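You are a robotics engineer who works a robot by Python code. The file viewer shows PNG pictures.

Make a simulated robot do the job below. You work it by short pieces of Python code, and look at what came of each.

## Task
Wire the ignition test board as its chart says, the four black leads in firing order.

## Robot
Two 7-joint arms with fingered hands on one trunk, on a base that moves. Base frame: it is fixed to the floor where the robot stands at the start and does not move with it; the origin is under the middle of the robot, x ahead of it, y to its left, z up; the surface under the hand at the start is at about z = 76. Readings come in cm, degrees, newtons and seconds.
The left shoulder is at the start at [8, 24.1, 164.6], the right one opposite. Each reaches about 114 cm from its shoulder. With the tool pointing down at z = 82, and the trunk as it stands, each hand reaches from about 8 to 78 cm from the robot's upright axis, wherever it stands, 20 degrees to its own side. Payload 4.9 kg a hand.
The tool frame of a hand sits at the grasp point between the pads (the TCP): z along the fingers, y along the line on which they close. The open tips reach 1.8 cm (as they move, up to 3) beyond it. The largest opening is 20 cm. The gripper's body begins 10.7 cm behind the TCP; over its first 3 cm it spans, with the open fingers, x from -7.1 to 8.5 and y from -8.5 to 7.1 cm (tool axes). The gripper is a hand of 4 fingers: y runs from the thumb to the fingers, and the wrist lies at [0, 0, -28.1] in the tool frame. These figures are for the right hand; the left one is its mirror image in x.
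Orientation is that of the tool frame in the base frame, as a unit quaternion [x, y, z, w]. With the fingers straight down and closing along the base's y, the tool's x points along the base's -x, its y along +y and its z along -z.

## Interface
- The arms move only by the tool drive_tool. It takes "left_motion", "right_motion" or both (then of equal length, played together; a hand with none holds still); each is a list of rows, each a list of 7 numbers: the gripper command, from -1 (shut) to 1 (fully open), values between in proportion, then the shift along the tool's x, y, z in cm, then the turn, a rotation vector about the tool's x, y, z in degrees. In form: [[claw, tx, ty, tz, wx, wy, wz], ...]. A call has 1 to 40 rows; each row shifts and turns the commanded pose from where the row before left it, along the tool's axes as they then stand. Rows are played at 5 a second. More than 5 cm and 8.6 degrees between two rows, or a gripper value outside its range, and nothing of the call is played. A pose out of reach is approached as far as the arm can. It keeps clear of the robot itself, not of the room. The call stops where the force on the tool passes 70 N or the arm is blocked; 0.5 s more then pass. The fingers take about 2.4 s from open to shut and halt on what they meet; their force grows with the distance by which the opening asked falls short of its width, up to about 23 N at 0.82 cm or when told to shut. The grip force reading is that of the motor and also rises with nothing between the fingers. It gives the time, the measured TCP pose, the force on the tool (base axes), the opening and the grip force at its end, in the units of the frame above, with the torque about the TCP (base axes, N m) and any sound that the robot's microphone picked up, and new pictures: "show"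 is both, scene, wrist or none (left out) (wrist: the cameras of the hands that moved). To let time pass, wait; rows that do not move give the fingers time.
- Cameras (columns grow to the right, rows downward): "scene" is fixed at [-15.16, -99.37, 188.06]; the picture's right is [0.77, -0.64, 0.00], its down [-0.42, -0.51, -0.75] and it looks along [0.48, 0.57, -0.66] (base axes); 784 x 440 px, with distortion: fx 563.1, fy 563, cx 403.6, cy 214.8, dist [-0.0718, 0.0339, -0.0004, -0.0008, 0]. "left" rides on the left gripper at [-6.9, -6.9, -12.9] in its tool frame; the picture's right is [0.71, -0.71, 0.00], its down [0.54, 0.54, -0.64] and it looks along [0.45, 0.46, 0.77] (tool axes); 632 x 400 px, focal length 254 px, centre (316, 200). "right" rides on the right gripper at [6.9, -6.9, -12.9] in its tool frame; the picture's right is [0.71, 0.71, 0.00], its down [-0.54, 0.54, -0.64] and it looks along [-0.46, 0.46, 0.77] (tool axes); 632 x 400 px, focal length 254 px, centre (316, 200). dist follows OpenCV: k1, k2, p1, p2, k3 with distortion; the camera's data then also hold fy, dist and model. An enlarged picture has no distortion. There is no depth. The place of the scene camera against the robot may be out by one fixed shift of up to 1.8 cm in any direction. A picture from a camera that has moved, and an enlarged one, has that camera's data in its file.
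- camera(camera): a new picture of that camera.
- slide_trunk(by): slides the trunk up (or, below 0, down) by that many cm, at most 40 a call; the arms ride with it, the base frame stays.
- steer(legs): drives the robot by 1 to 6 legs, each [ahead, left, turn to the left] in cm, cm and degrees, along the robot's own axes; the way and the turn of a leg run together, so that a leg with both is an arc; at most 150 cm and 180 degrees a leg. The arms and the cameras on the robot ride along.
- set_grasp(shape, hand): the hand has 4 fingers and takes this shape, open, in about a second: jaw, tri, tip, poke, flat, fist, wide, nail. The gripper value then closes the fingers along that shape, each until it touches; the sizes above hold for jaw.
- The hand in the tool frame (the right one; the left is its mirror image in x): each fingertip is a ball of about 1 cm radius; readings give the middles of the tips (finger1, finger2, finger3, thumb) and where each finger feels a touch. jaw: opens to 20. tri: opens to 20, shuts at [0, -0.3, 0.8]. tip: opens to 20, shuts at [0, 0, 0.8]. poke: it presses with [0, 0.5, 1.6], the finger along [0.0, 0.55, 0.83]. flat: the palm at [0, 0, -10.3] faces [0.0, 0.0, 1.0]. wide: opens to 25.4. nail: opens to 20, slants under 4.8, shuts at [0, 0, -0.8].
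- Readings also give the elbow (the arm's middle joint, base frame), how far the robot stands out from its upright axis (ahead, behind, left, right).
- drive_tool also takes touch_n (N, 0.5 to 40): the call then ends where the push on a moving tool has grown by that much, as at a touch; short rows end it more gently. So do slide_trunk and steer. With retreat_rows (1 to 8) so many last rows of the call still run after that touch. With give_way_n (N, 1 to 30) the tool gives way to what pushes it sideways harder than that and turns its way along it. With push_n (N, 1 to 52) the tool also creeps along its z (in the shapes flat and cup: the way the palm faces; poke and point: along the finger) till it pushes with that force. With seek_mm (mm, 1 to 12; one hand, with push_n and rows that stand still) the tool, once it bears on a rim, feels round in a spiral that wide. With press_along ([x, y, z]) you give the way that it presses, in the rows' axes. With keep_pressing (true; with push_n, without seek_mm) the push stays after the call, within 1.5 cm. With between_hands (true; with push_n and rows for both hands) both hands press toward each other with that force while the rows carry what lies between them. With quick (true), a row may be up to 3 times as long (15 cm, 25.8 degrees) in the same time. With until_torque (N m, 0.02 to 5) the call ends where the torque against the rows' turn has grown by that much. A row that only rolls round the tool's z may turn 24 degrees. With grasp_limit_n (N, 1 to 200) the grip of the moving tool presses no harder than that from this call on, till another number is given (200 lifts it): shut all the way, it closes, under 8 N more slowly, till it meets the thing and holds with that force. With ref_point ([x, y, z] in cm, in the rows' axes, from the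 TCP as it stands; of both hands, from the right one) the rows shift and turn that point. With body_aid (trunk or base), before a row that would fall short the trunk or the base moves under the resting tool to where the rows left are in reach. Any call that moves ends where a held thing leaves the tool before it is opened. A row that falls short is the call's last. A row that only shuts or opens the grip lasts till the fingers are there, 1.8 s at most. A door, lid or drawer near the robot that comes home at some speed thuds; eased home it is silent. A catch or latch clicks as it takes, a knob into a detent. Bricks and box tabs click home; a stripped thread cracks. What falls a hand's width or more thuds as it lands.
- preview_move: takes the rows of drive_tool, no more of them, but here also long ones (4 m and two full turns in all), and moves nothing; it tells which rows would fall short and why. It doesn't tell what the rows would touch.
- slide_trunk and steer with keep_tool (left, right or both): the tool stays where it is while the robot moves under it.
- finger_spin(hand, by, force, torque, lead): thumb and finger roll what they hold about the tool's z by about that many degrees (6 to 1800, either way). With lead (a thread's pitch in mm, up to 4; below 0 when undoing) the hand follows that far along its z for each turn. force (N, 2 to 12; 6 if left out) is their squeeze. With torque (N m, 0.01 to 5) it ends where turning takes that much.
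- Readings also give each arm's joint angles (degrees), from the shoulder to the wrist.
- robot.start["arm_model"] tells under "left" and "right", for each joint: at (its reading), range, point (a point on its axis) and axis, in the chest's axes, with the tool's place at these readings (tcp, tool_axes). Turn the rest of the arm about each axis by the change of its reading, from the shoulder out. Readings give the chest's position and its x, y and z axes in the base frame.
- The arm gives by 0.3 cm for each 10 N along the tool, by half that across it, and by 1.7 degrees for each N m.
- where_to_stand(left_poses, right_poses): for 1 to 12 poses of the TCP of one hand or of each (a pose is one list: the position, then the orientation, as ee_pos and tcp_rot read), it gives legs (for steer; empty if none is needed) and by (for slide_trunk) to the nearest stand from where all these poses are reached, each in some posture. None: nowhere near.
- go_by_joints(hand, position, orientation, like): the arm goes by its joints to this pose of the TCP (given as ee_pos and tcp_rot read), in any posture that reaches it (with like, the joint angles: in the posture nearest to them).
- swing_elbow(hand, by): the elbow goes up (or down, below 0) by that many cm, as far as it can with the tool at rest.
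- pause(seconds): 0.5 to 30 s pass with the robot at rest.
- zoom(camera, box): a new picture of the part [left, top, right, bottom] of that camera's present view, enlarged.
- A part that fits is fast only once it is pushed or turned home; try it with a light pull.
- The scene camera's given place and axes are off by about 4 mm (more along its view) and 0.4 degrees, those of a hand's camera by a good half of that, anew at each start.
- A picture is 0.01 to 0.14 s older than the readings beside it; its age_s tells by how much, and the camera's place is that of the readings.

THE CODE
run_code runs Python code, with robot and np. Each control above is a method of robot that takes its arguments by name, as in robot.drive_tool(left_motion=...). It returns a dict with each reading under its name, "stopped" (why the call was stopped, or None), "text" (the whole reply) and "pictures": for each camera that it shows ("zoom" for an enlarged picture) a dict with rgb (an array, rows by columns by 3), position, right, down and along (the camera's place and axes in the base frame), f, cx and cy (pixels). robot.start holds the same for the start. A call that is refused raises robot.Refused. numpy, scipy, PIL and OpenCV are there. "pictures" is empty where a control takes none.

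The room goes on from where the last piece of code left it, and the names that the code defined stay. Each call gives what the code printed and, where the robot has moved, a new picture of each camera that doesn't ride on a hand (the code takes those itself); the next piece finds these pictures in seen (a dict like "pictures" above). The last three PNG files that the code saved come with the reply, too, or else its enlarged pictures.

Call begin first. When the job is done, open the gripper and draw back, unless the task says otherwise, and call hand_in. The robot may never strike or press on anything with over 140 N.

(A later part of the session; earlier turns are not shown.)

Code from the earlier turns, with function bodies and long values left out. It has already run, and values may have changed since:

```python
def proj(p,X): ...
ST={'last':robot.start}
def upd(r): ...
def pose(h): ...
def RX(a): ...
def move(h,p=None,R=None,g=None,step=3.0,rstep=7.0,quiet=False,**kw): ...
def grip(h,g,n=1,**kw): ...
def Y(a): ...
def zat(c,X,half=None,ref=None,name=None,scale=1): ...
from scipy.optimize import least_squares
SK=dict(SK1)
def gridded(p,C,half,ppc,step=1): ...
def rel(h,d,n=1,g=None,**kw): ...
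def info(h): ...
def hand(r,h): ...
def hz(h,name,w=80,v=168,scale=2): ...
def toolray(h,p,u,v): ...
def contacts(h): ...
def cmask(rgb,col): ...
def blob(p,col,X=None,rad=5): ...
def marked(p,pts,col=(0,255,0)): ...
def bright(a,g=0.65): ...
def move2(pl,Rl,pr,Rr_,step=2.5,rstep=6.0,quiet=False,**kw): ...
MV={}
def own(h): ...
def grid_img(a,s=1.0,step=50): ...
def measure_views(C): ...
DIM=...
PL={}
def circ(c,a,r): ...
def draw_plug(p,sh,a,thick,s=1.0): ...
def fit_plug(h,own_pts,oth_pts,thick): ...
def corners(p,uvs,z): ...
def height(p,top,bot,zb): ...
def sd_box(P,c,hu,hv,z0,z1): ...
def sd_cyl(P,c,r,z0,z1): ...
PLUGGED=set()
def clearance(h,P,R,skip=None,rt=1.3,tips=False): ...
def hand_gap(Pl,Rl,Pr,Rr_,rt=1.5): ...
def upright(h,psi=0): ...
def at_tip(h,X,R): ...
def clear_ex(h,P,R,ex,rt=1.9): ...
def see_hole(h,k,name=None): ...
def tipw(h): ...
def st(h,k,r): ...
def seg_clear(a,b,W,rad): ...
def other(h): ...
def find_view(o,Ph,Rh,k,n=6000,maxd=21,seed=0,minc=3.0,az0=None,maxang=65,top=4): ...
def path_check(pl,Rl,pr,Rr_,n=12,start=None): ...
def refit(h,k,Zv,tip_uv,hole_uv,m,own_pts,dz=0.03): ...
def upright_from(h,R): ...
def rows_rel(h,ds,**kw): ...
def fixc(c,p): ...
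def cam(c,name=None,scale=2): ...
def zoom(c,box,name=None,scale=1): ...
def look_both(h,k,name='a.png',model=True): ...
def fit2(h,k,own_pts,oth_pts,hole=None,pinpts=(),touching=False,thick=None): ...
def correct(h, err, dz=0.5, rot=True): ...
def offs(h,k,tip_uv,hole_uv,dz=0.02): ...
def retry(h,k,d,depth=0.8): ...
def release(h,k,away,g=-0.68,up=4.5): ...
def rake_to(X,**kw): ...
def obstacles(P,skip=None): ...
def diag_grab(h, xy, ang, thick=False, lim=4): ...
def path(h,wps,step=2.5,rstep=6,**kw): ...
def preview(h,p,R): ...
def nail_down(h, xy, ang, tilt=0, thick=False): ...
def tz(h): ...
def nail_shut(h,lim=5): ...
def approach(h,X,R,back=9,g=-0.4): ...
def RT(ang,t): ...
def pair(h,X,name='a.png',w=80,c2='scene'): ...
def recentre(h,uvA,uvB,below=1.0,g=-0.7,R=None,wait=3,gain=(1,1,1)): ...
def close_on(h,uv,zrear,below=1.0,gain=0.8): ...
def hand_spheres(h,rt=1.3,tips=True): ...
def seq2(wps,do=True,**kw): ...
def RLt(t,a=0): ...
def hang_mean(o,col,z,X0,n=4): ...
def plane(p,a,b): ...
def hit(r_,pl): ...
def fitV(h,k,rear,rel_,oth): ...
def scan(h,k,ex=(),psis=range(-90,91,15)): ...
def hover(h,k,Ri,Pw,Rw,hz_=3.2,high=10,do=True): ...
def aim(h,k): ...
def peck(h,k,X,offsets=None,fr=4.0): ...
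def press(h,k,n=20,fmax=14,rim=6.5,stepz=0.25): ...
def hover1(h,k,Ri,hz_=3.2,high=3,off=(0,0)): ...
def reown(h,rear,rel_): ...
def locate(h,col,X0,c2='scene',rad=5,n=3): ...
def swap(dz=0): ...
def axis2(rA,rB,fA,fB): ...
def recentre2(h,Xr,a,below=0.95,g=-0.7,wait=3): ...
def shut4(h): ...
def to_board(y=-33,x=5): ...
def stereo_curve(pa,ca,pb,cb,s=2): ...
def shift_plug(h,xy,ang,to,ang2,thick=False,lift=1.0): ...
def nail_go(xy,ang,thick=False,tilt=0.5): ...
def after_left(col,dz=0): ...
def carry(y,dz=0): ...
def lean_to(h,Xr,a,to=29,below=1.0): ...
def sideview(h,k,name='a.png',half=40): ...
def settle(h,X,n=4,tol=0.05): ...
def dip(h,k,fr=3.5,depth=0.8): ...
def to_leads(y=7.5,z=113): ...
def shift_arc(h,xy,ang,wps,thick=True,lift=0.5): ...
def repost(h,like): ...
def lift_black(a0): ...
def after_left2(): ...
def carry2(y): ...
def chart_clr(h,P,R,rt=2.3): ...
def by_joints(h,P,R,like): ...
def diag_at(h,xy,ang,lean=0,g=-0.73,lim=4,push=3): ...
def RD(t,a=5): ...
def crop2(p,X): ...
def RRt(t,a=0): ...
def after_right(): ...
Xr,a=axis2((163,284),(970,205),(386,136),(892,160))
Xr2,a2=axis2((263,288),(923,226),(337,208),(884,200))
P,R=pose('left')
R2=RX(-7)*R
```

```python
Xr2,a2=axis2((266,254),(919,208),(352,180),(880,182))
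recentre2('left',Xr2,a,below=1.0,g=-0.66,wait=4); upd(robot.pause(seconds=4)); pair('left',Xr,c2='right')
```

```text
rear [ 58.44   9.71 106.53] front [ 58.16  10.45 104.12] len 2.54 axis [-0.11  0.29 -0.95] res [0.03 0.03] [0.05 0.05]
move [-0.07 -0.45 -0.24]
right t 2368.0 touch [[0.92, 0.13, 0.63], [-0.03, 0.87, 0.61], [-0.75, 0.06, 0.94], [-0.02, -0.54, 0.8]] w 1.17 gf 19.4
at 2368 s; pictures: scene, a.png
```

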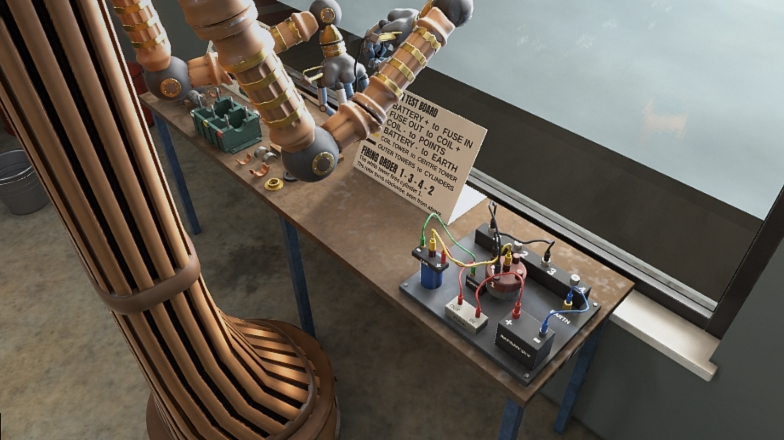

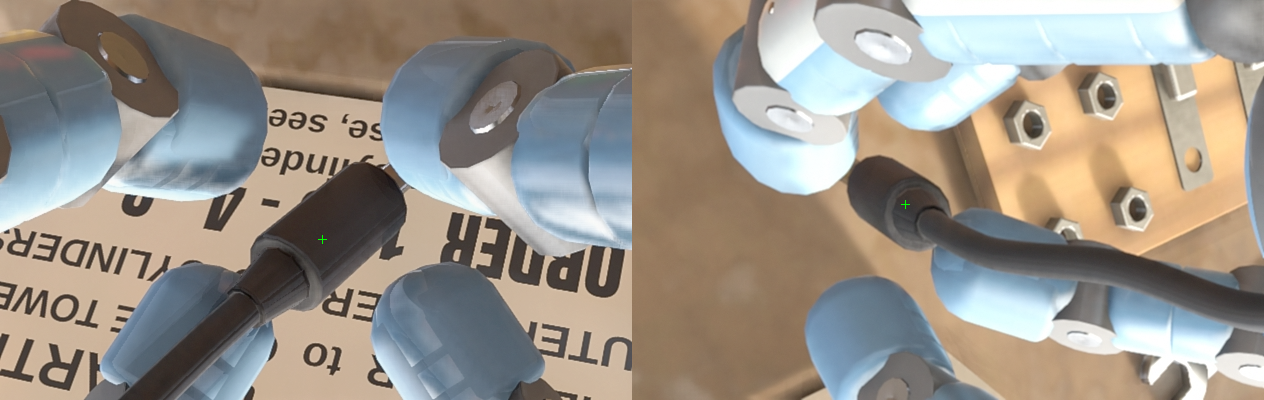

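```python
ok=shut4('left'); print(ok); hz('left','b.png',scale=1)
def carry3(y):
    RLc=RX(-42)*Y(-135); RRc=RX(42)*Y(-45)
    seq2([([56,13,110],RX(-34)*Y(-135),[57,-4,121],RRt(48)),([51,16,114],RLc,[51,-2,114],RRc)])
    r=to_board(y,x=6); by=r['robot x, y, heading'][1]
    measure_views([47,by,116]); info('left'); info('right')
if ok: carry3(-47)
```

```text
left t 2370.0 pos [58.43, 10.16, 106.29] F [0.4, -0.1, 0.1] w 1.16 gf 12.1 
   tips [[-1.54, -0.05, 0.71], [-0.01, 1.47, 0.82], [1.45, 0.05, 0.76], [0.04, -1.49, 0.79]] 
   touch [[-0.87, 0.15, 0.5], [-0.14, 0.87, 0.6], [0.95, 0.0, 0.9], [0.15, -0.81, 1.02]]  
left t 2370.9 pos [58.43, 10.16, 106.29] F [0.5, 0.0, 0.2] w 1.12 gf 20.2 
   tips [[-1.42, -0.13, 0.71], [-0.01, 1.47, 0.82], [1.45, 0.05, 0.76], [-0.04, -1.39, 0.8]] 
   touch [[-0.86, 0.04, 0.54], [0.0, 0.76, 0.58], [0.88, -0.03, 1.02], [0.17, -0.83, 1.0]]  
True
{'gap': 8.1, 'left': (22.0, 'chart'), 'right': (29.9, 'plug_coil-'), 'maxd': np.float64(22.1)}
{'gap': 13.2, 'left': (25.1, 'chart'), 'right': (25.8, 'plug_coil-'), 'maxd': np.float64(19.7)}
[5.51, -45.71, -0.5] None [5.96, -46.48, 168.46]
left t 2382.5 touch [[-0.79, 0.1, 0.53], [-0.1, 0.86, 0.62], [0.85, 0.05, 0.79], [0.13, -0.76, 0.87]] w 1.2 gf 20.5
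right t 2382.5 touch [[0.93, 0.07, 0.71], [0.1, 0.87, 0.6], [-0.67, 0.14, 0.97], [0.02, -0.56, 0.76]] w 1.17 gf 19.5
left [46.98, -40.36, 114.75] [12.8, -15.3, -3.5, 120.4, 56.2, -105.5, -37.9] elbow [6.34, -23.77, 124.39]
right [50.0, -51.55, 119.06] [87.6, 46.7, -119.3, 121.2, 84.0, -57.4, -14.1] elbow [17.98, -100.73, 136.36]
at 2386 s; pictures: scene, b.png, a.png
```

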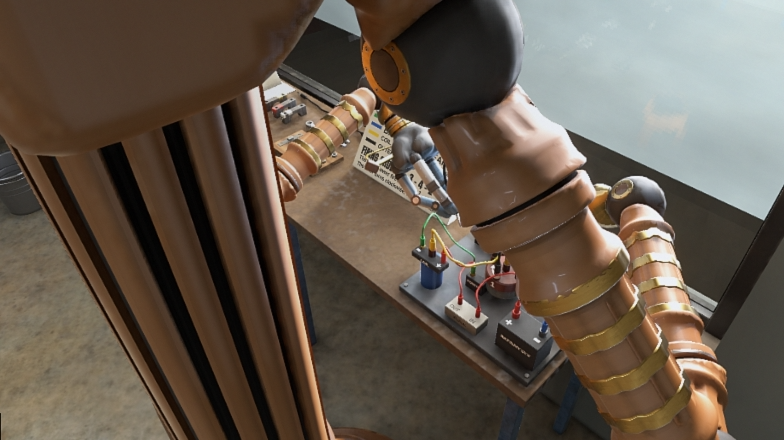

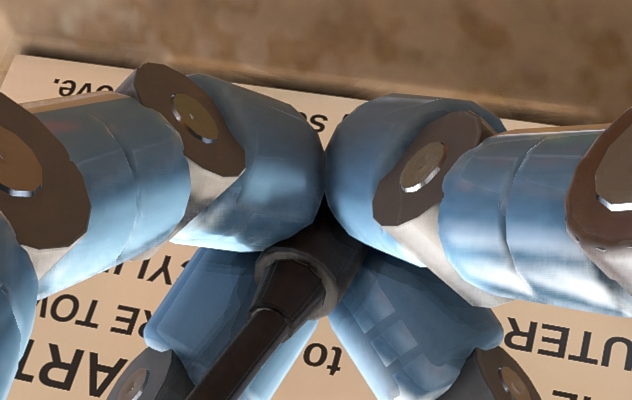

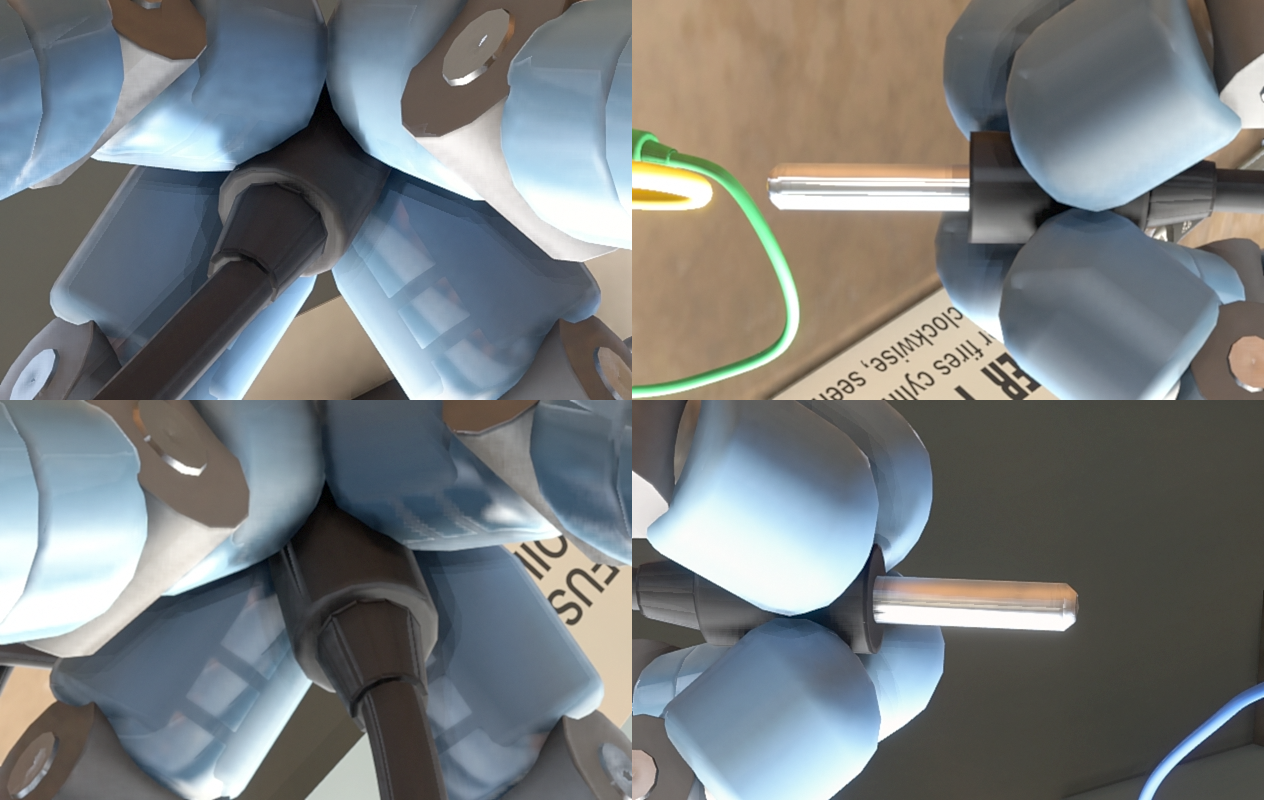

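```python
fitV('left','d4',(282,221),(243,280),dict(tip=(767,187),sh=(970,187),rel=(1215,189)))
fitV('right','c4',(367,637),(390,700),dict(tip=(1079,607),sh=(874,599),rel=(637,592)))
print(PL, PLUGGED)
scan('left','d4',psis=range(-100,101,10)); scan('right','d4',psis=range(-100,101,10)); scan('right','c4'); scan('left','c4')
move2([52,-36,110],RX(-40)*Y(-135),[54,-56,110],RX(40)*Y(-45),quiet=True); info('right')
r=upd(robot.swing_elbow(hand='right',by=-15)); info('right'); tz('right'); tz('left')
```

```text
left sh [ 0.24 -0.28  2.2 ] tilt in hand 18.1 world axis [0.01 0.6  0.8 ] tip-hole [-21.1   -0.22  22.2 ] dq [ 0.01  0.02 -0.04] dh [ 0.01  0.01 -0.02] maxres 3.3 finger clr [ 0.71  0.62  0.12 -0.02]
right sh [ 0.03 -0.05  1.85] tilt in hand 9.3 world axis [ 0.02 -0.72  0.7 ] tip-hole [-29.41   8.6   26.8 ] dq [ 0.03 -0.01  0.25] dh [ 0.01 -0.01  0.11] maxres 3.5 finger clr [ 0.12  0.27 -0.24 -0.17]
{'left': {'sh': array([ 0.24, -0.28,  2.2 ]), 'a': array([-0.2 ,  0.23, -0.95]), 'tip': array([ 0.82, -0.95,  4.91]), 'thick': True}, 'right': {'sh': array([ 0.03, -0.05,  1.85]), 'a': array([ 0.1 ,  0.13, -0.99]), 'tip': array([-0.26, -0.4 ,  4.66]), 'thick': True}} {'points', 'bat-', 'coilT', 'd1', 'd3', 'earth', 'c3', 'fout', 'coil+', 'c1', 'fin', 'bat+', 'dC', 'coil-'}
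-100 plug_dC 0.5 plug_d3 1.1 | -90 plug_d3 0.5 plug_dC 0.9 | -80 plug_d3 0.1 plug_dC 0.9 | -70 plug_d3 -0.1 plug_dC 0.5 | -60 plug_d3 0.1 plug_dC 0.1 | -50 plug_dC -0.2 plug_d3 0.6 | -40 plug_dC -0.6 plug_d3 1.2 | -30 plug_dC -1.0 plug_d3 1.5 | -20 plug_dC -0.9 plug_d3 0.8 | -10 plug_dC -0.5 plug_d3 0.0 | 0 plug_d3 -0.6 plug_dC 0.1 | 10 plug_d3 -1.5 plug_dC 0.6 | 20 plug_d3 -0.9 plug_dC 0.2 | 30 plug_dC -0.4 plug_d3 -0.1 | 40 plug_dC -1.0 dC 0.6 | 50 plug_dC -1.6 plug_d1 -0.7 | 60 plug_dC -1.6 plug_d1 -1.3 | 70 plug_dC -1.0 plug_d3 -0.2 | 80 plug_d3 -1.1 plug_dC -0.3 | 90 plug_d3 -1.3 plug_dC 0.3 | 100 plug_d3 -0.4 plug_dC 0.1 | 
-100 plug_d3 -0.8 plug_dC -0.3 | -90 plug_d3 -1.4 plug_dC 0.3 | -80 plug_d3 -0.7 plug_dC 0.2 | -70 plug_dC -0.4 plug_d3 0.1 | -60 plug_dC -1.0 plug_d1 0.2 | -50 plug_dC -1.5 plug_d1 -0.8 | -40 plug_dC -1.5 plug_d1 -0.7 | -30 plug_dC -0.9 plug_d1 0.4 | -20 plug_dC -0.3 plug_d3 0.1 | -10 plug_d3 -0.4 plug_dC 0.3 | 0 plug_d3 -0.5 plug_dC 0.7 | 10 plug_d3 -0.1 plug_dC 0.2 | 20 plug_dC -0.3 plug_d3 0.6 | 30 plug_dC -0.8 dC 1.1 | 40 plug_dC -1.3 plug_d1 1.0 | 50 plug_dC -1.0 dC 1.1 | 60 plug_dC -0.5 dC 1.1 | 70 plug_dC -0.1 plug_d3 1.2 | 80 plug_dC 0.4 plug_d3 0.5 | 90 plug_d3 -0.1 plug_dC 0.8 | 100 plug_d3 -0.4 plug_dC 0.8 | 
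-90 plug_earth 0.8 bar 2.4 | -75 plug_earth 1.5 bar 2.4 | -60 plug_earth 1.8 plug_c3 2.1 | -45 plug_earth 1.0 plug_c3 1.9 | -30 plug_earth 0.6 bar 2.4 | -15 plug_earth 0.6 bar 2.4 | 0 plug_earth 1.2 bar 2.4 | 15 plug_earth 2.0 bar 2.4 | 30 plug_earth 2.2 bar 2.4 | 45 plug_earth 1.7 plug_c3 2.3 | 60 plug_earth 1.4 plug_c3 2.0 | 75 plug_earth 1.5 bar 2.4 | 90 plug_earth 1.9 bar 2.4 | 
-90 plug_earth 2.2 bar 2.5 | -75 bar 2.5 plug_earth 2.7 | -60 plug_c3 2.3 bar 2.5 | -45 plug_c3 0.3 plug_earth 2.4 | -30 plug_c3 -0.6 plug_earth 2.0 | -15 plug_c3 1.0 plug_earth 1.8 | 0 plug_earth 1.9 bar 2.5 | 15 plug_c3 2.0 plug_earth 2.2 | 30 plug_c3 0.2 plug_earth 2.4 | 45 plug_c3 -0.4 plug_earth 1.5 | 60 plug_earth 0.8 plug_c3 1.3 | 75 plug_earth 0.4 bar 2.5 | 90 plug_earth 0.6 bar 2.5 | 
right [54.14, -55.79, 109.72] [78.9, 48.2, -117.2, 112.3, 73.0, -59.7, -9.7] elbow [22.85, -100.83, 137.29]
right [54.16, -55.84, 109.8] [104.9, 18.1, -114.4, 112.2, 55.3, -91.5, -25.5] elbow [13.63, -82.87, 125.23]
right t 2389.8 touch [[0.86, 0.15, 0.7], [0.09, 0.85, 0.6], [-0.73, 0.02, 0.76], [-0.02, -0.6, 0.78]] w 1.17 gf 20.4
left t 2389.8 touch [[-0.85, 0.18, 0.59], [-0.08, 0.87, 0.63], [0.81, -0.03, 0.93], [0.1, -0.79, 0.94]] w 1.2 gf 19.5
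at 2390 s; pictures: scene
```

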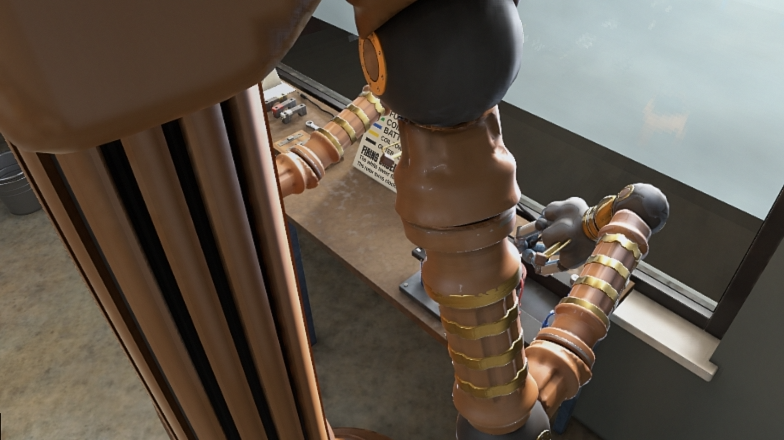

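```python
r=move2([72,-34,113],RX(-30)*Y(-135),[74,-56,113],RX(32)*Y(-45)); info('right'); info('left')
pl=zat('left',[68,-43,93],half=160,name='a.png',scale=1.6); pr=zat('right',[68,-43,93],half=160,name='b.png',scale=1.6)
```

```text
t 2392.8 L [72.18, -33.99, 112.84] R [74.22, -56.12, 113.0] err 0.24 0.25 cm 0.2 0.4 deg 
right [74.22, -56.12, 113.0] [45.0, 36.5, -69.5, 87.6, 62.7, -85.3, -17.3] elbow [35.67, -86.83, 133.17]
left [72.18, -33.99, 112.84] [7.1, 17.7, -6.0, 92.6, 33.5, -107.1, -34.8] elbow [31.1, -20.06, 127.09]
at 2393 s; pictures: scene, a.png, b.png
```

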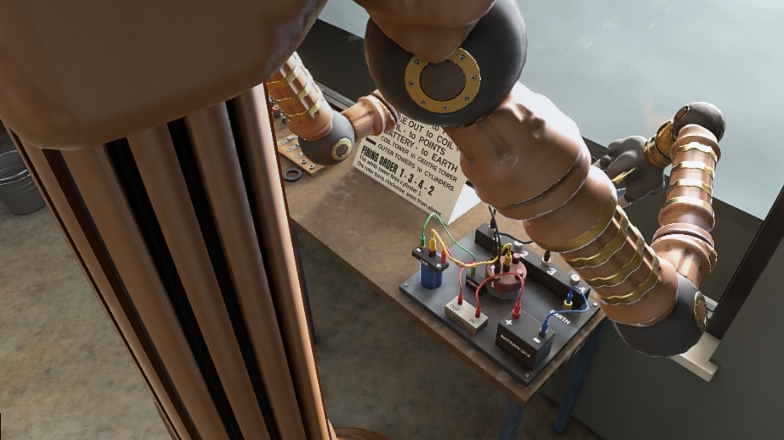

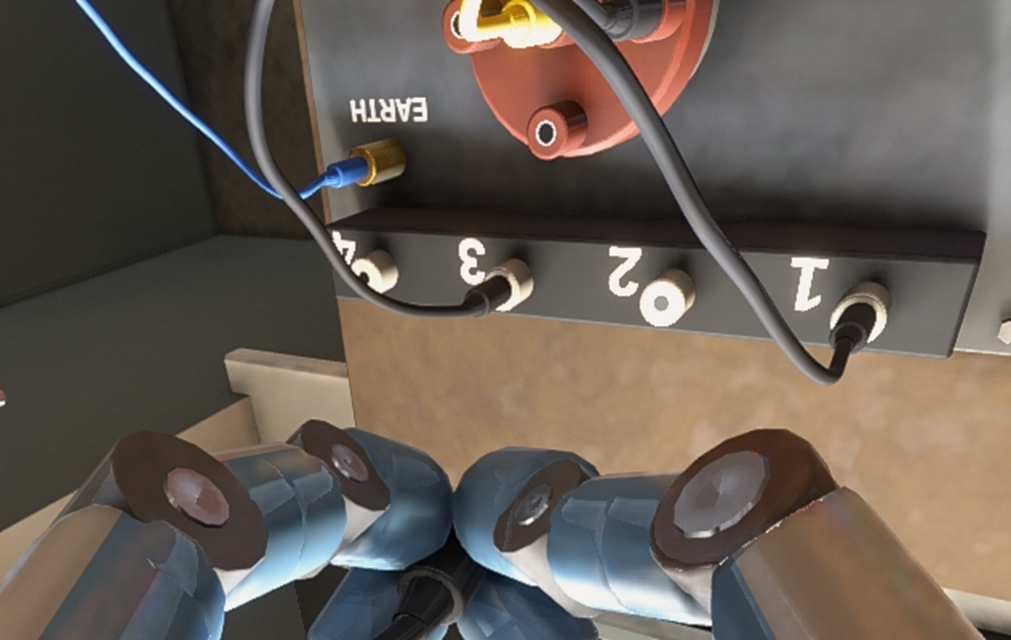

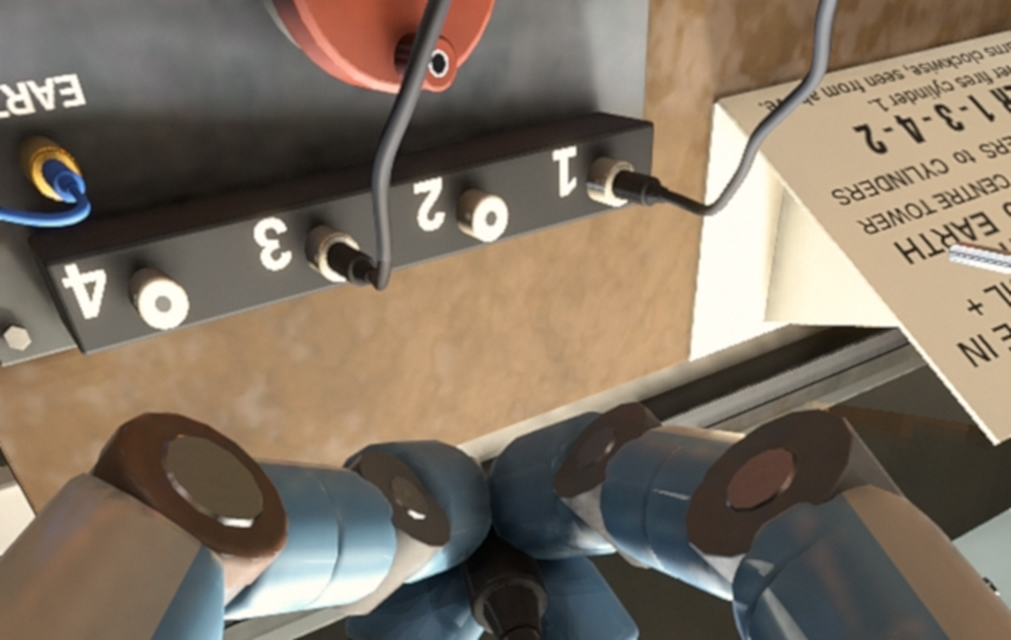

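```python
r=move2([65,-34,113],RX(-30)*Y(-135),[66,-56,113],RX(32)*Y(-45),quiet=True); info('right')
pl=zat('left',[67,-43,94],half=160,name='a.png',scale=1.6); pr=zat('right',[67,-43,94],half=160,name='b.png',scale=1.6)
```

```text
right [65.66, -56.05, 112.99] [59.2, 26.9, -77.4, 101.9, 56.2, -91.1, -16.0] elbow [27.62, -86.39, 129.04]
at 2394 s; pictures: scene, a.png, b.png
```

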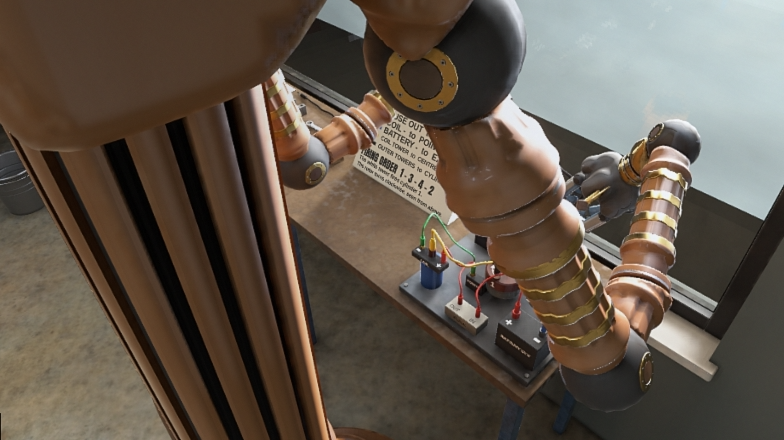

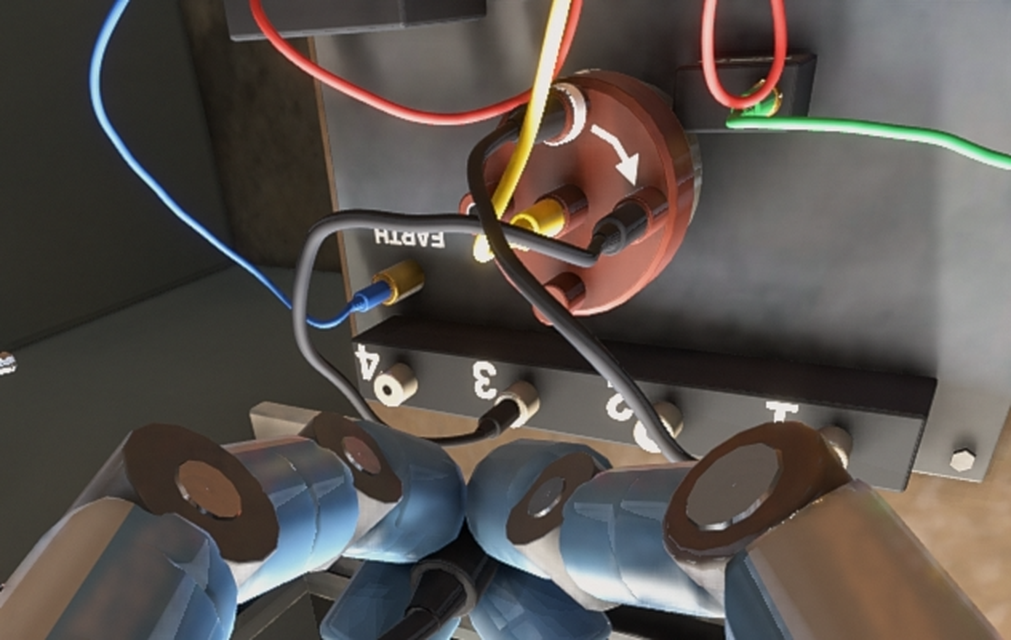

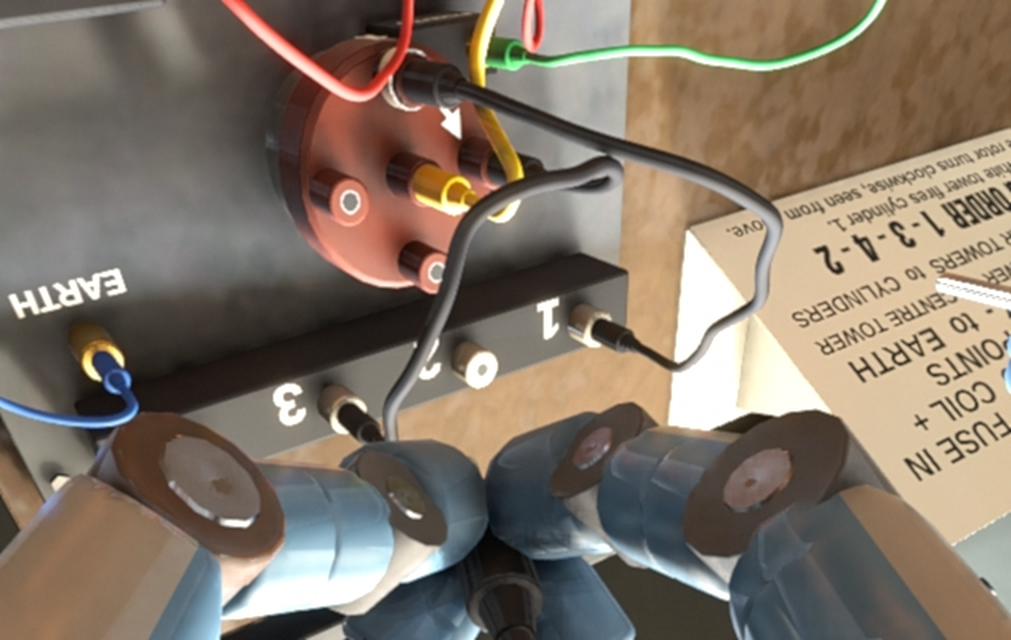

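```python
cb=[(600,250),(585,258),(540,245),(480,226),(420,220),(360,218),(325,226),(308,255),(300,300),(305,345),(335,378),(370,415)]
c=stereo_curve(pr,[(612,175),(590,172),(540,184),(500,200),(470,222),(455,265),(440,315),(415,365),(392,405)],pl,cb,s=1.6)
print(); c=stereo_curve(pr,[(520,110),(600,143),(680,166),(740,190),(775,222),(762,275),(750,308)],pl,[(520,125),(485,148),(474,180),(485,220),(510,265),(560,315),(610,365),(650,420),(690,460)],s=1.6)
```

```text
[ 61.61 -44.5  101.99] 0.0
[ 62.01 -43.46  99.61] 0.0
[ 62.28 -45.16  99.11] 0.0
[ 62.52 -46.92  99.34] 0.0
[ 63.03 -48.04  99.28] 0.02
[ 64.21 -48.77  99.5 ] 0.0
[ 65.73 -49.37  99.44] 0.02
[ 67.59 -50.05  98.7 ] 0.01
[ 69.78 -50.23  96.93] 0.03

[ 60.69 -43.45  95.31] 0.01
[ 61.48 -42.    98.24] 0.01
[ 62.   -40.18 100.48] 0.01
[ 62.72 -38.38 101.76] 0.02
[ 64.   -36.33 101.9 ] 0.0
[ 66.52 -34.64 100.43] 0.0
[ 68.47 -33.29  99.05] 0.02
at 2394 s; pictures: none, as the robot has not moved
```

```python
Ri=upright('left',-65); Rw=RX(40)*Y(-45)
for rt in (1.5,2.3):
    print(clear_ex('left',SK['d4']-Ri.apply(PL['left']['sh']),Ri,['d4'],rt))
W=[(at_tip('left',[69,-42.5,106],Ri),Ri,[68,-58,113],Rw),
   (at_tip('left',[68.6,-43,97],Ri),Ri,[68.5,-59,106],Rw),
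   (at_tip('left',SK['d4']+[0,0,2.5],Ri),Ri,[69,-59.5,102],Rw)]
seq2(W,do=False)
r=move2(*W[0],step=1.8); info('left'); info('right'); tz('left'); tz('right')
cam('right','a.png',1.5); cam('left','b.png',1.5)
```

```text
plug_d3 0.3 plug_dC 0.6
plug_d3 -0.2 plug_dC 0.2
{'gap': 7.7, 'left': (15.8, 'plug_d3'), 'right': (20.2, 'plug_bat+'), 'maxd': np.float64(21.2)}
{'gap': 7.7, 'left': (7.1, 'plug_dC'), 'right': (15.1, 'plug_bat-'), 'maxd': np.float64(16.6)}
{'gap': 7.7, 'left': (1.9, 'plug_dC'), 'right': (12.3, 'plug_bat-'), 'maxd': np.float64(17.2)}
t 2397.6 L [69.51, -42.32, 111.07] R [68.05, -57.94, 113.14] err 0.22 0.16 cm 0.4 0.3 deg 
left [69.51, -42.32, 111.07] [3.6, 29.0, -26.2, 79.1, 29.0, -115.3, -80.7] elbow [38.61, -22.46, 131.06]
right [68.05, -57.94, 113.14] [58.5, 27.6, -72.6, 95.3, 64.7, -88.7, -23.4] elbow [28.11, -86.92, 129.44]
left t 2397.6 touch [[-0.89, 0.05, 0.62], [-0.12, 0.85, 0.55], [0.79, 0.04, 0.98], [0.04, -0.67, 0.96]] w 1.26 gf 20.1
right t 2397.6 touch [[0.82, 0.01, 0.74], [0.1, 0.76, 0.56], [-0.77, 0.12, 0.72], [-0.01, -0.71, 0.79]] w 1.2 gf 19.4
at 2398 s; pictures: scene, a.png, b.png
```

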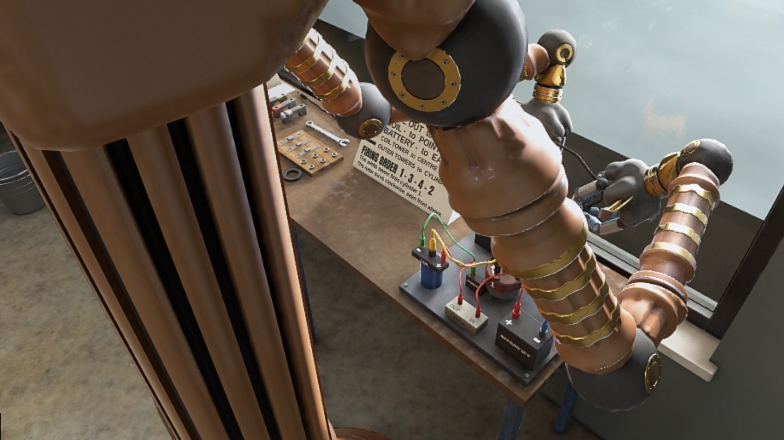

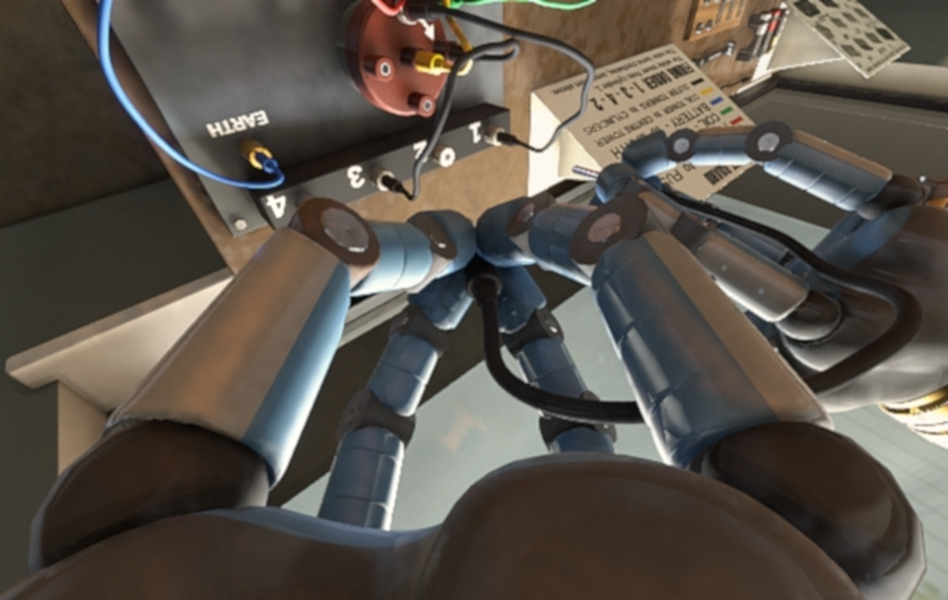

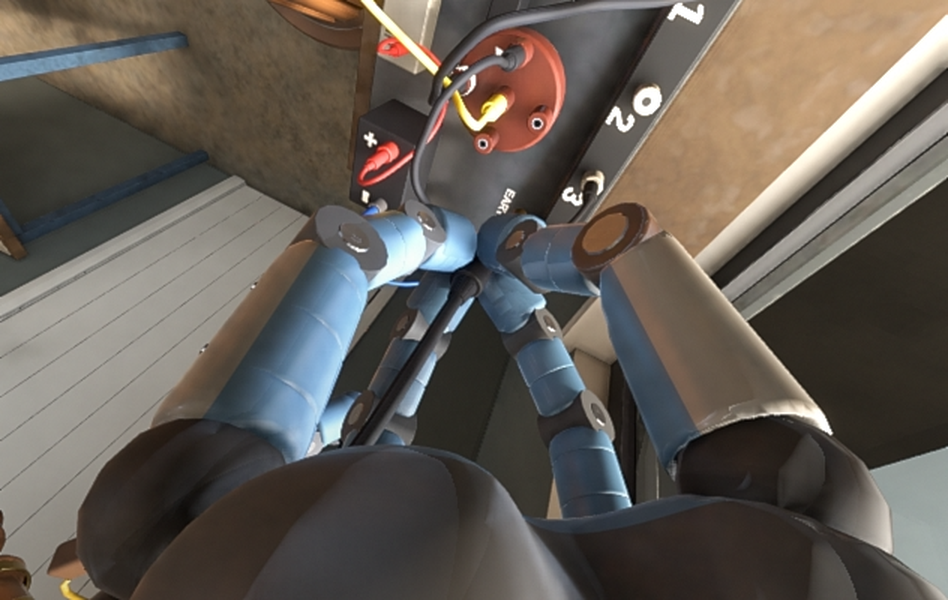

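```python
for w in W[1:]:
    r=move2(*w,quiet=True,step=1.0,touch_n=6); print(r['stopped'],r['left_wrist_force'])
    if r['stopped']: break
X,s=aim('left','d4'); tz('left'); tz('right'); info('left')
zat('right',SK['d4']+[0,0,2],half=70,name='b.png')
```

```text
None [0.1, 0.0, -1.1]
None [-0.3, -0.5, -0.7]
hole d4 [ 68.09 -43.51  88.69] off [ 0.07 -0.08  0.  ] score 180 tip [ 67.95 -43.55  91.26]
left t 2406.2 touch [[-0.77, 0.01, 0.55], [-0.13, 0.8, 0.65], [0.78, 0.0, 0.81], [0.05, -0.8, 0.89]] w 1.25 gf 19.9
right t 2406.2 touch [[0.82, 0.02, 0.65], [0.07, 0.8, 0.59], [-0.69, 0.12, 0.79], [0.04, -0.63, 0.73]] w 1.24 gf 19.8
left [68.3, -43.37, 96.31] [1.0, 27.6, -27.7, 60.5, 27.0, -96.7, -86.7] elbow [37.56, -23.54, 130.45]
at 2406 s; pictures: scene, a.png, b.png
```

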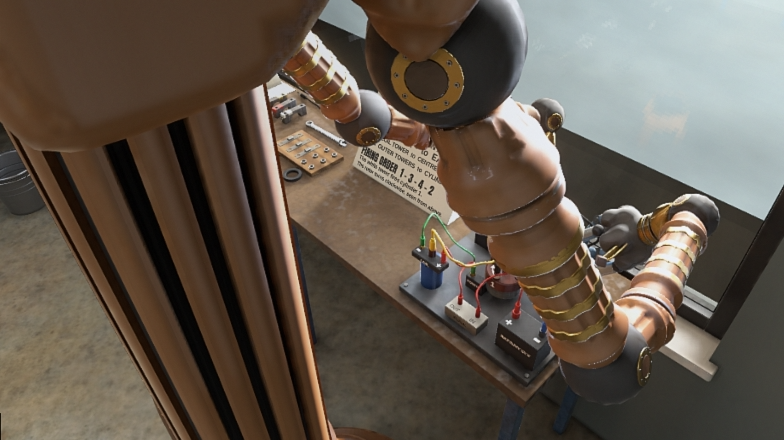

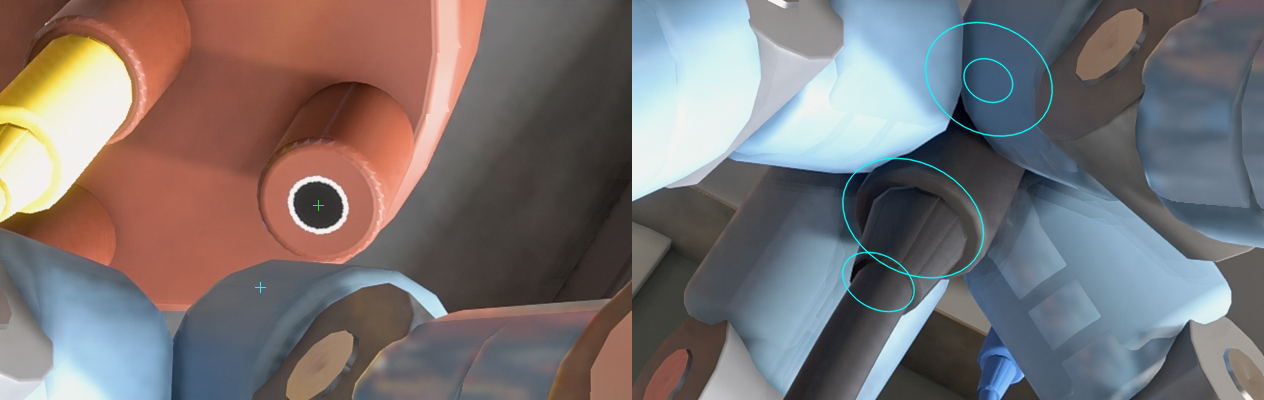

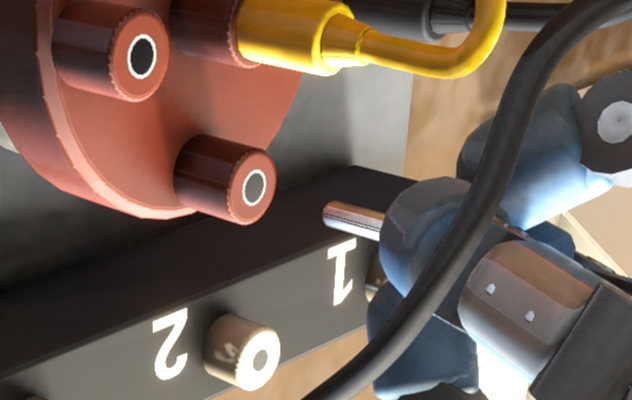

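```python
d=X+[-0.03,0,0.6]-tipw('left'); rel('left',d,5,touch_n=6); grip('left',-1,4)
m=look_both('left','d4'); print(tipw('left')-X, ST['last']['left_wrist_force']); tz('left')
```

```text
[-0.19  0.11  0.65] [0.2, -0.9, 0.6]
left t 2409.0 touch [[-0.83, -0.04, 0.5], [-0.12, 0.78, 0.6], [0.86, -0.05, 0.89], [0.05, -0.79, 0.9]] w 1.25 gf 20.3
at 2409 s; pictures: scene, a.png
```

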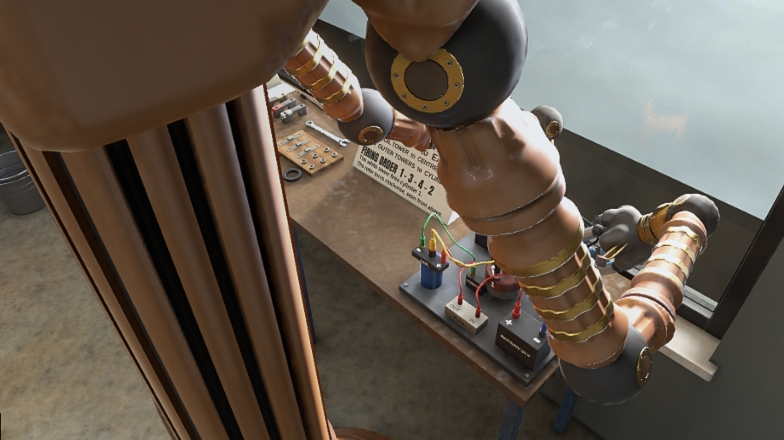

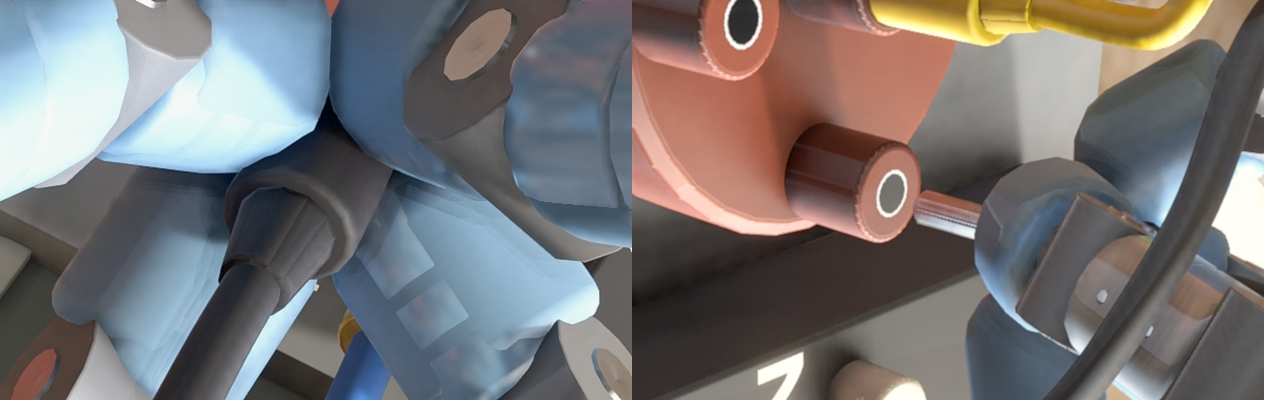

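```python
def fit3(h,k,own_pts,oth_pts,hole,pinpts=(),sa=0.035,ss=0.1):
    m=MV[h]; D=DIM[True]; P,R=m['P'],m['R']; sh0,a0=PL[h]['sh'],PL[h]['a']; s0=(m['tips'].mean(0)-sh0)@a0; c0=sh0+a0*s0
    def un(x): a=a0+[x[3],x[4],0]; a/=np.linalg.norm(a); return c0+x[:3]-a*s0,a
    def res(x):
        sh,a=un(x); out=[]; dq=x[5:8]; dh=x[8:11]
        for kk,uv in own_pts.items(): out+=list((proj(m['p'],P+R.apply(sh+a*D[kk]))-uv)/3)
        for kk,uv in oth_pts.items(): out+=list((proj(m['q'],P+dh+R.apply(sh+a*D[kk])+dq)-uv)/2)
        for uv in pinpts:
            A=proj(m['q'],P+dh+R.apply(sh+a*D['tip'])+dq); B=proj(m['q'],P+dh+R.apply(sh)+dq); t=(B-A)/np.linalg.norm(B-A); w=np.array(uv)-A
            out.append((t[0]*w[1]-t[1]*w[0])/1.5)
        out+=list((proj(m['q'],SK[k]+dq)-hole)/1.5)
        return np.r_[out,x[:3]/ss,x[3:5]/sa,dq/0.18,dh/0.1]
    s=least_squares(res,np.zeros(11)); sh,a=un(s.x); PL[h].update(sh=sh,a=a,tip=sh+a*D['tip'])
    err=P+s.x[8:11]+R.apply(PL[h]['tip'])-SK[k]
    print('world axis',R.apply(a),'tip-hole',err,'x',s.x,'maxres %.1f'%np.abs(s.fun).max()); return err
err=fit3('left','d4',dict(rear=(288,224),rel=(253,283)),dict(tip=(283,205)),(260,193),pinpts=[(343,222)])
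correct('left',err,dz=0.25); grip('left',-1,4)
m=look_both('left','d4'); print(tipw('left')-SK['d4'])
```

```text
world axis [-0.    0.01  1.  ] tip-hole [ 0.09 -0.02  0.67] x [ 0.09 -0.03 -0.03 -0.02 -0.    0.1  -0.13 -0.1   0.05 -0.    0.01] maxres 0.9
[ 0.04 -0.12  0.22]
at 2411 s; pictures: scene, a.png
```

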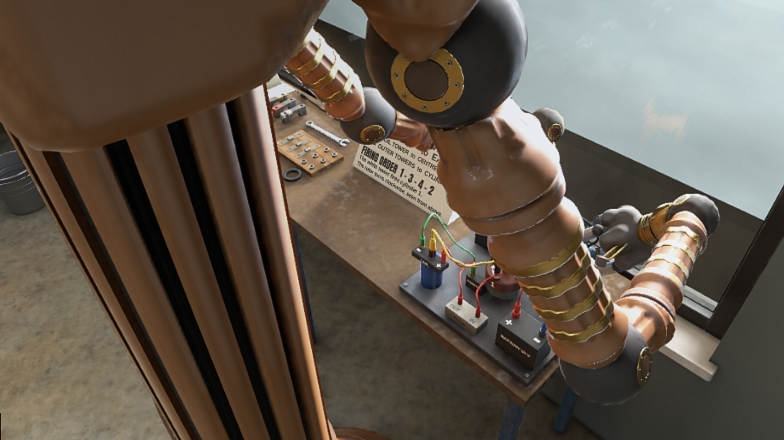

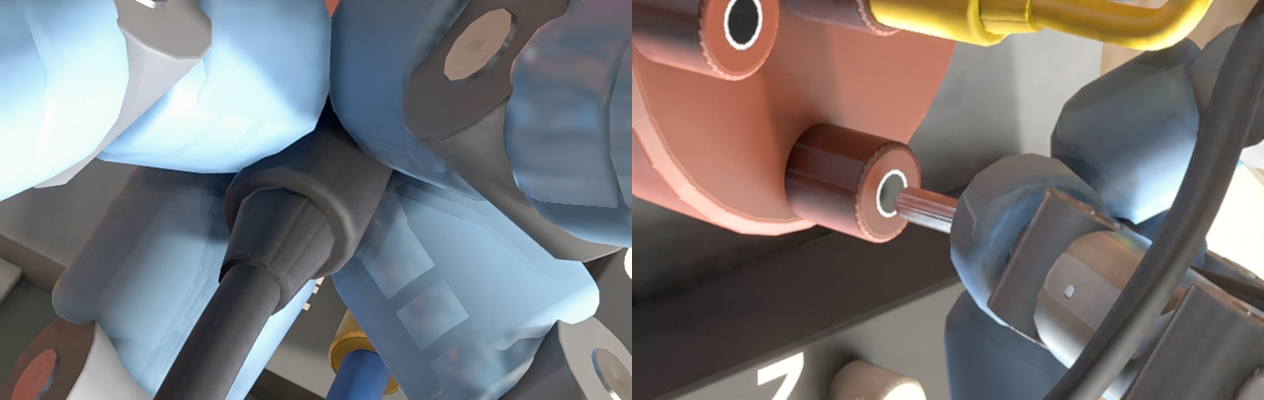

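```python
rel('left',[-0.1,0.08,0],1); grip('left',-1,3)
print(tipw('left')-SK['d4'])
m=look_both('left','d4')
```

```text
[ 0.08 -0.05  0.02]
at 2413 s; pictures: scene, a.png
```

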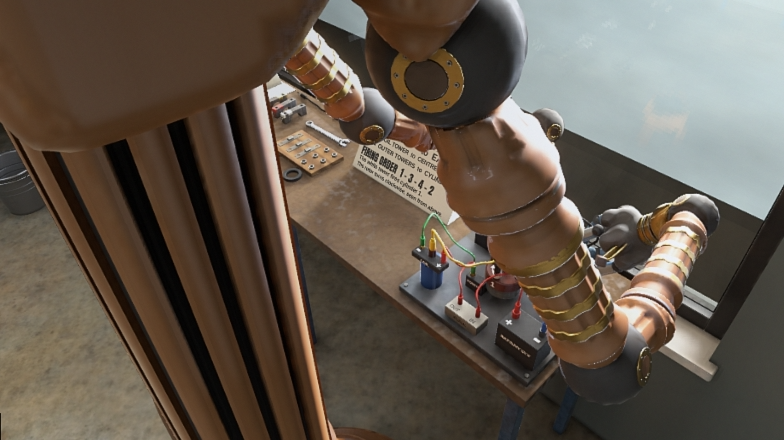

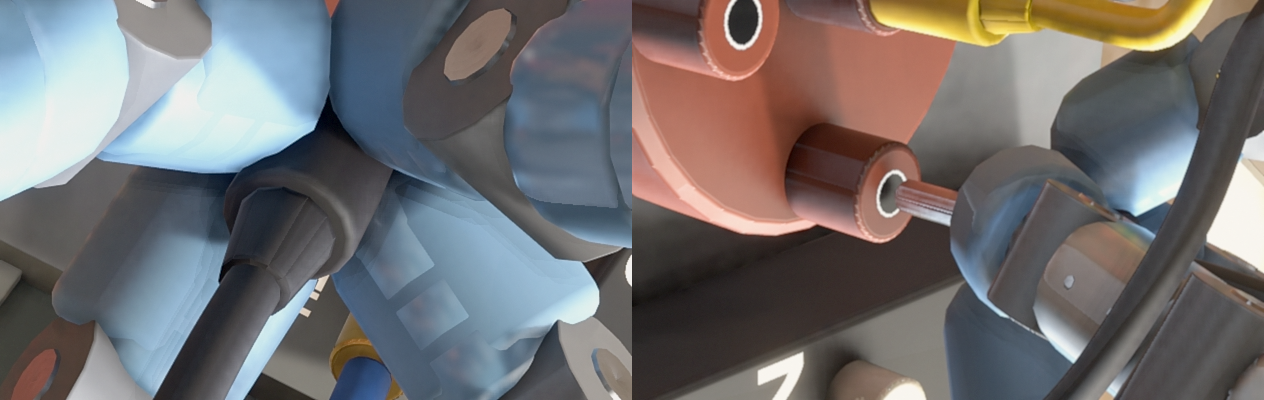

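```python
ok=dip('left','d4'); print(ok)
m=look_both('left','d4')
```

```text
dip [-0.02  0.11 -0.68] F [1.6, -0.6, 0.1]
True
at 2416 s; pictures: scene, a.png
```

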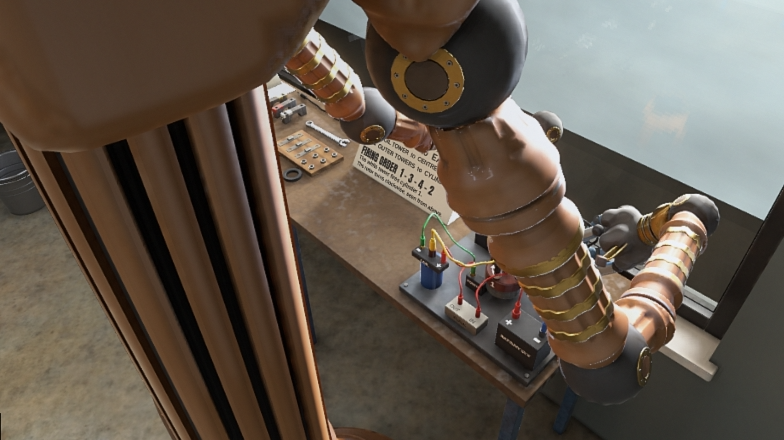

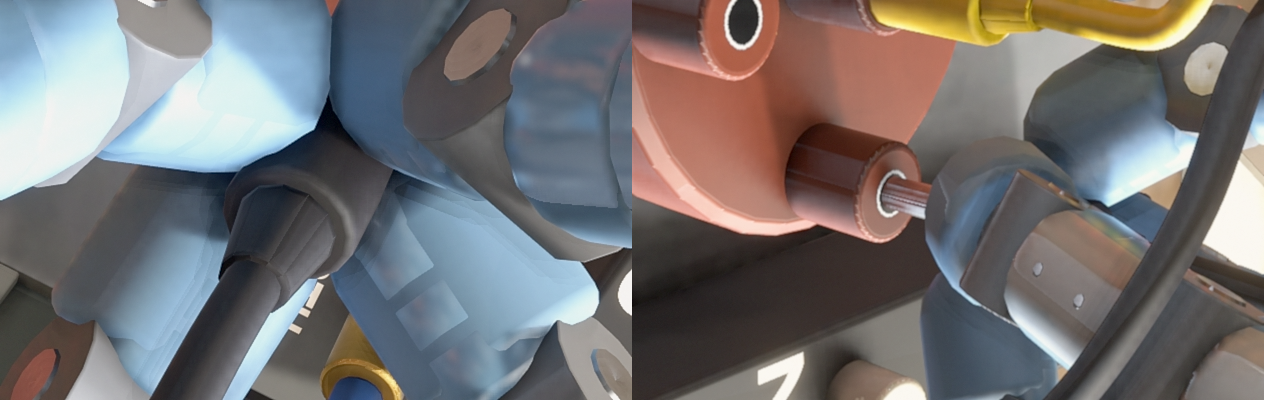

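```python
snap=press('left','d4',n=24,stepz=0.3); print(snap)
m=look_both('left','d4')
```

```text
-0.95:0 | -1.23:2 | -1.30:5 | -1.81:2 | -1.95:7 | -1.99:9 | -2.16:14 | -2.60:12 | -2.82:12 | -3.16:11 heard: snap | -3.19:17 F [-0.8, 1.5, 17.3] 
True
at 2432 s; pictures: scene, a.png
```

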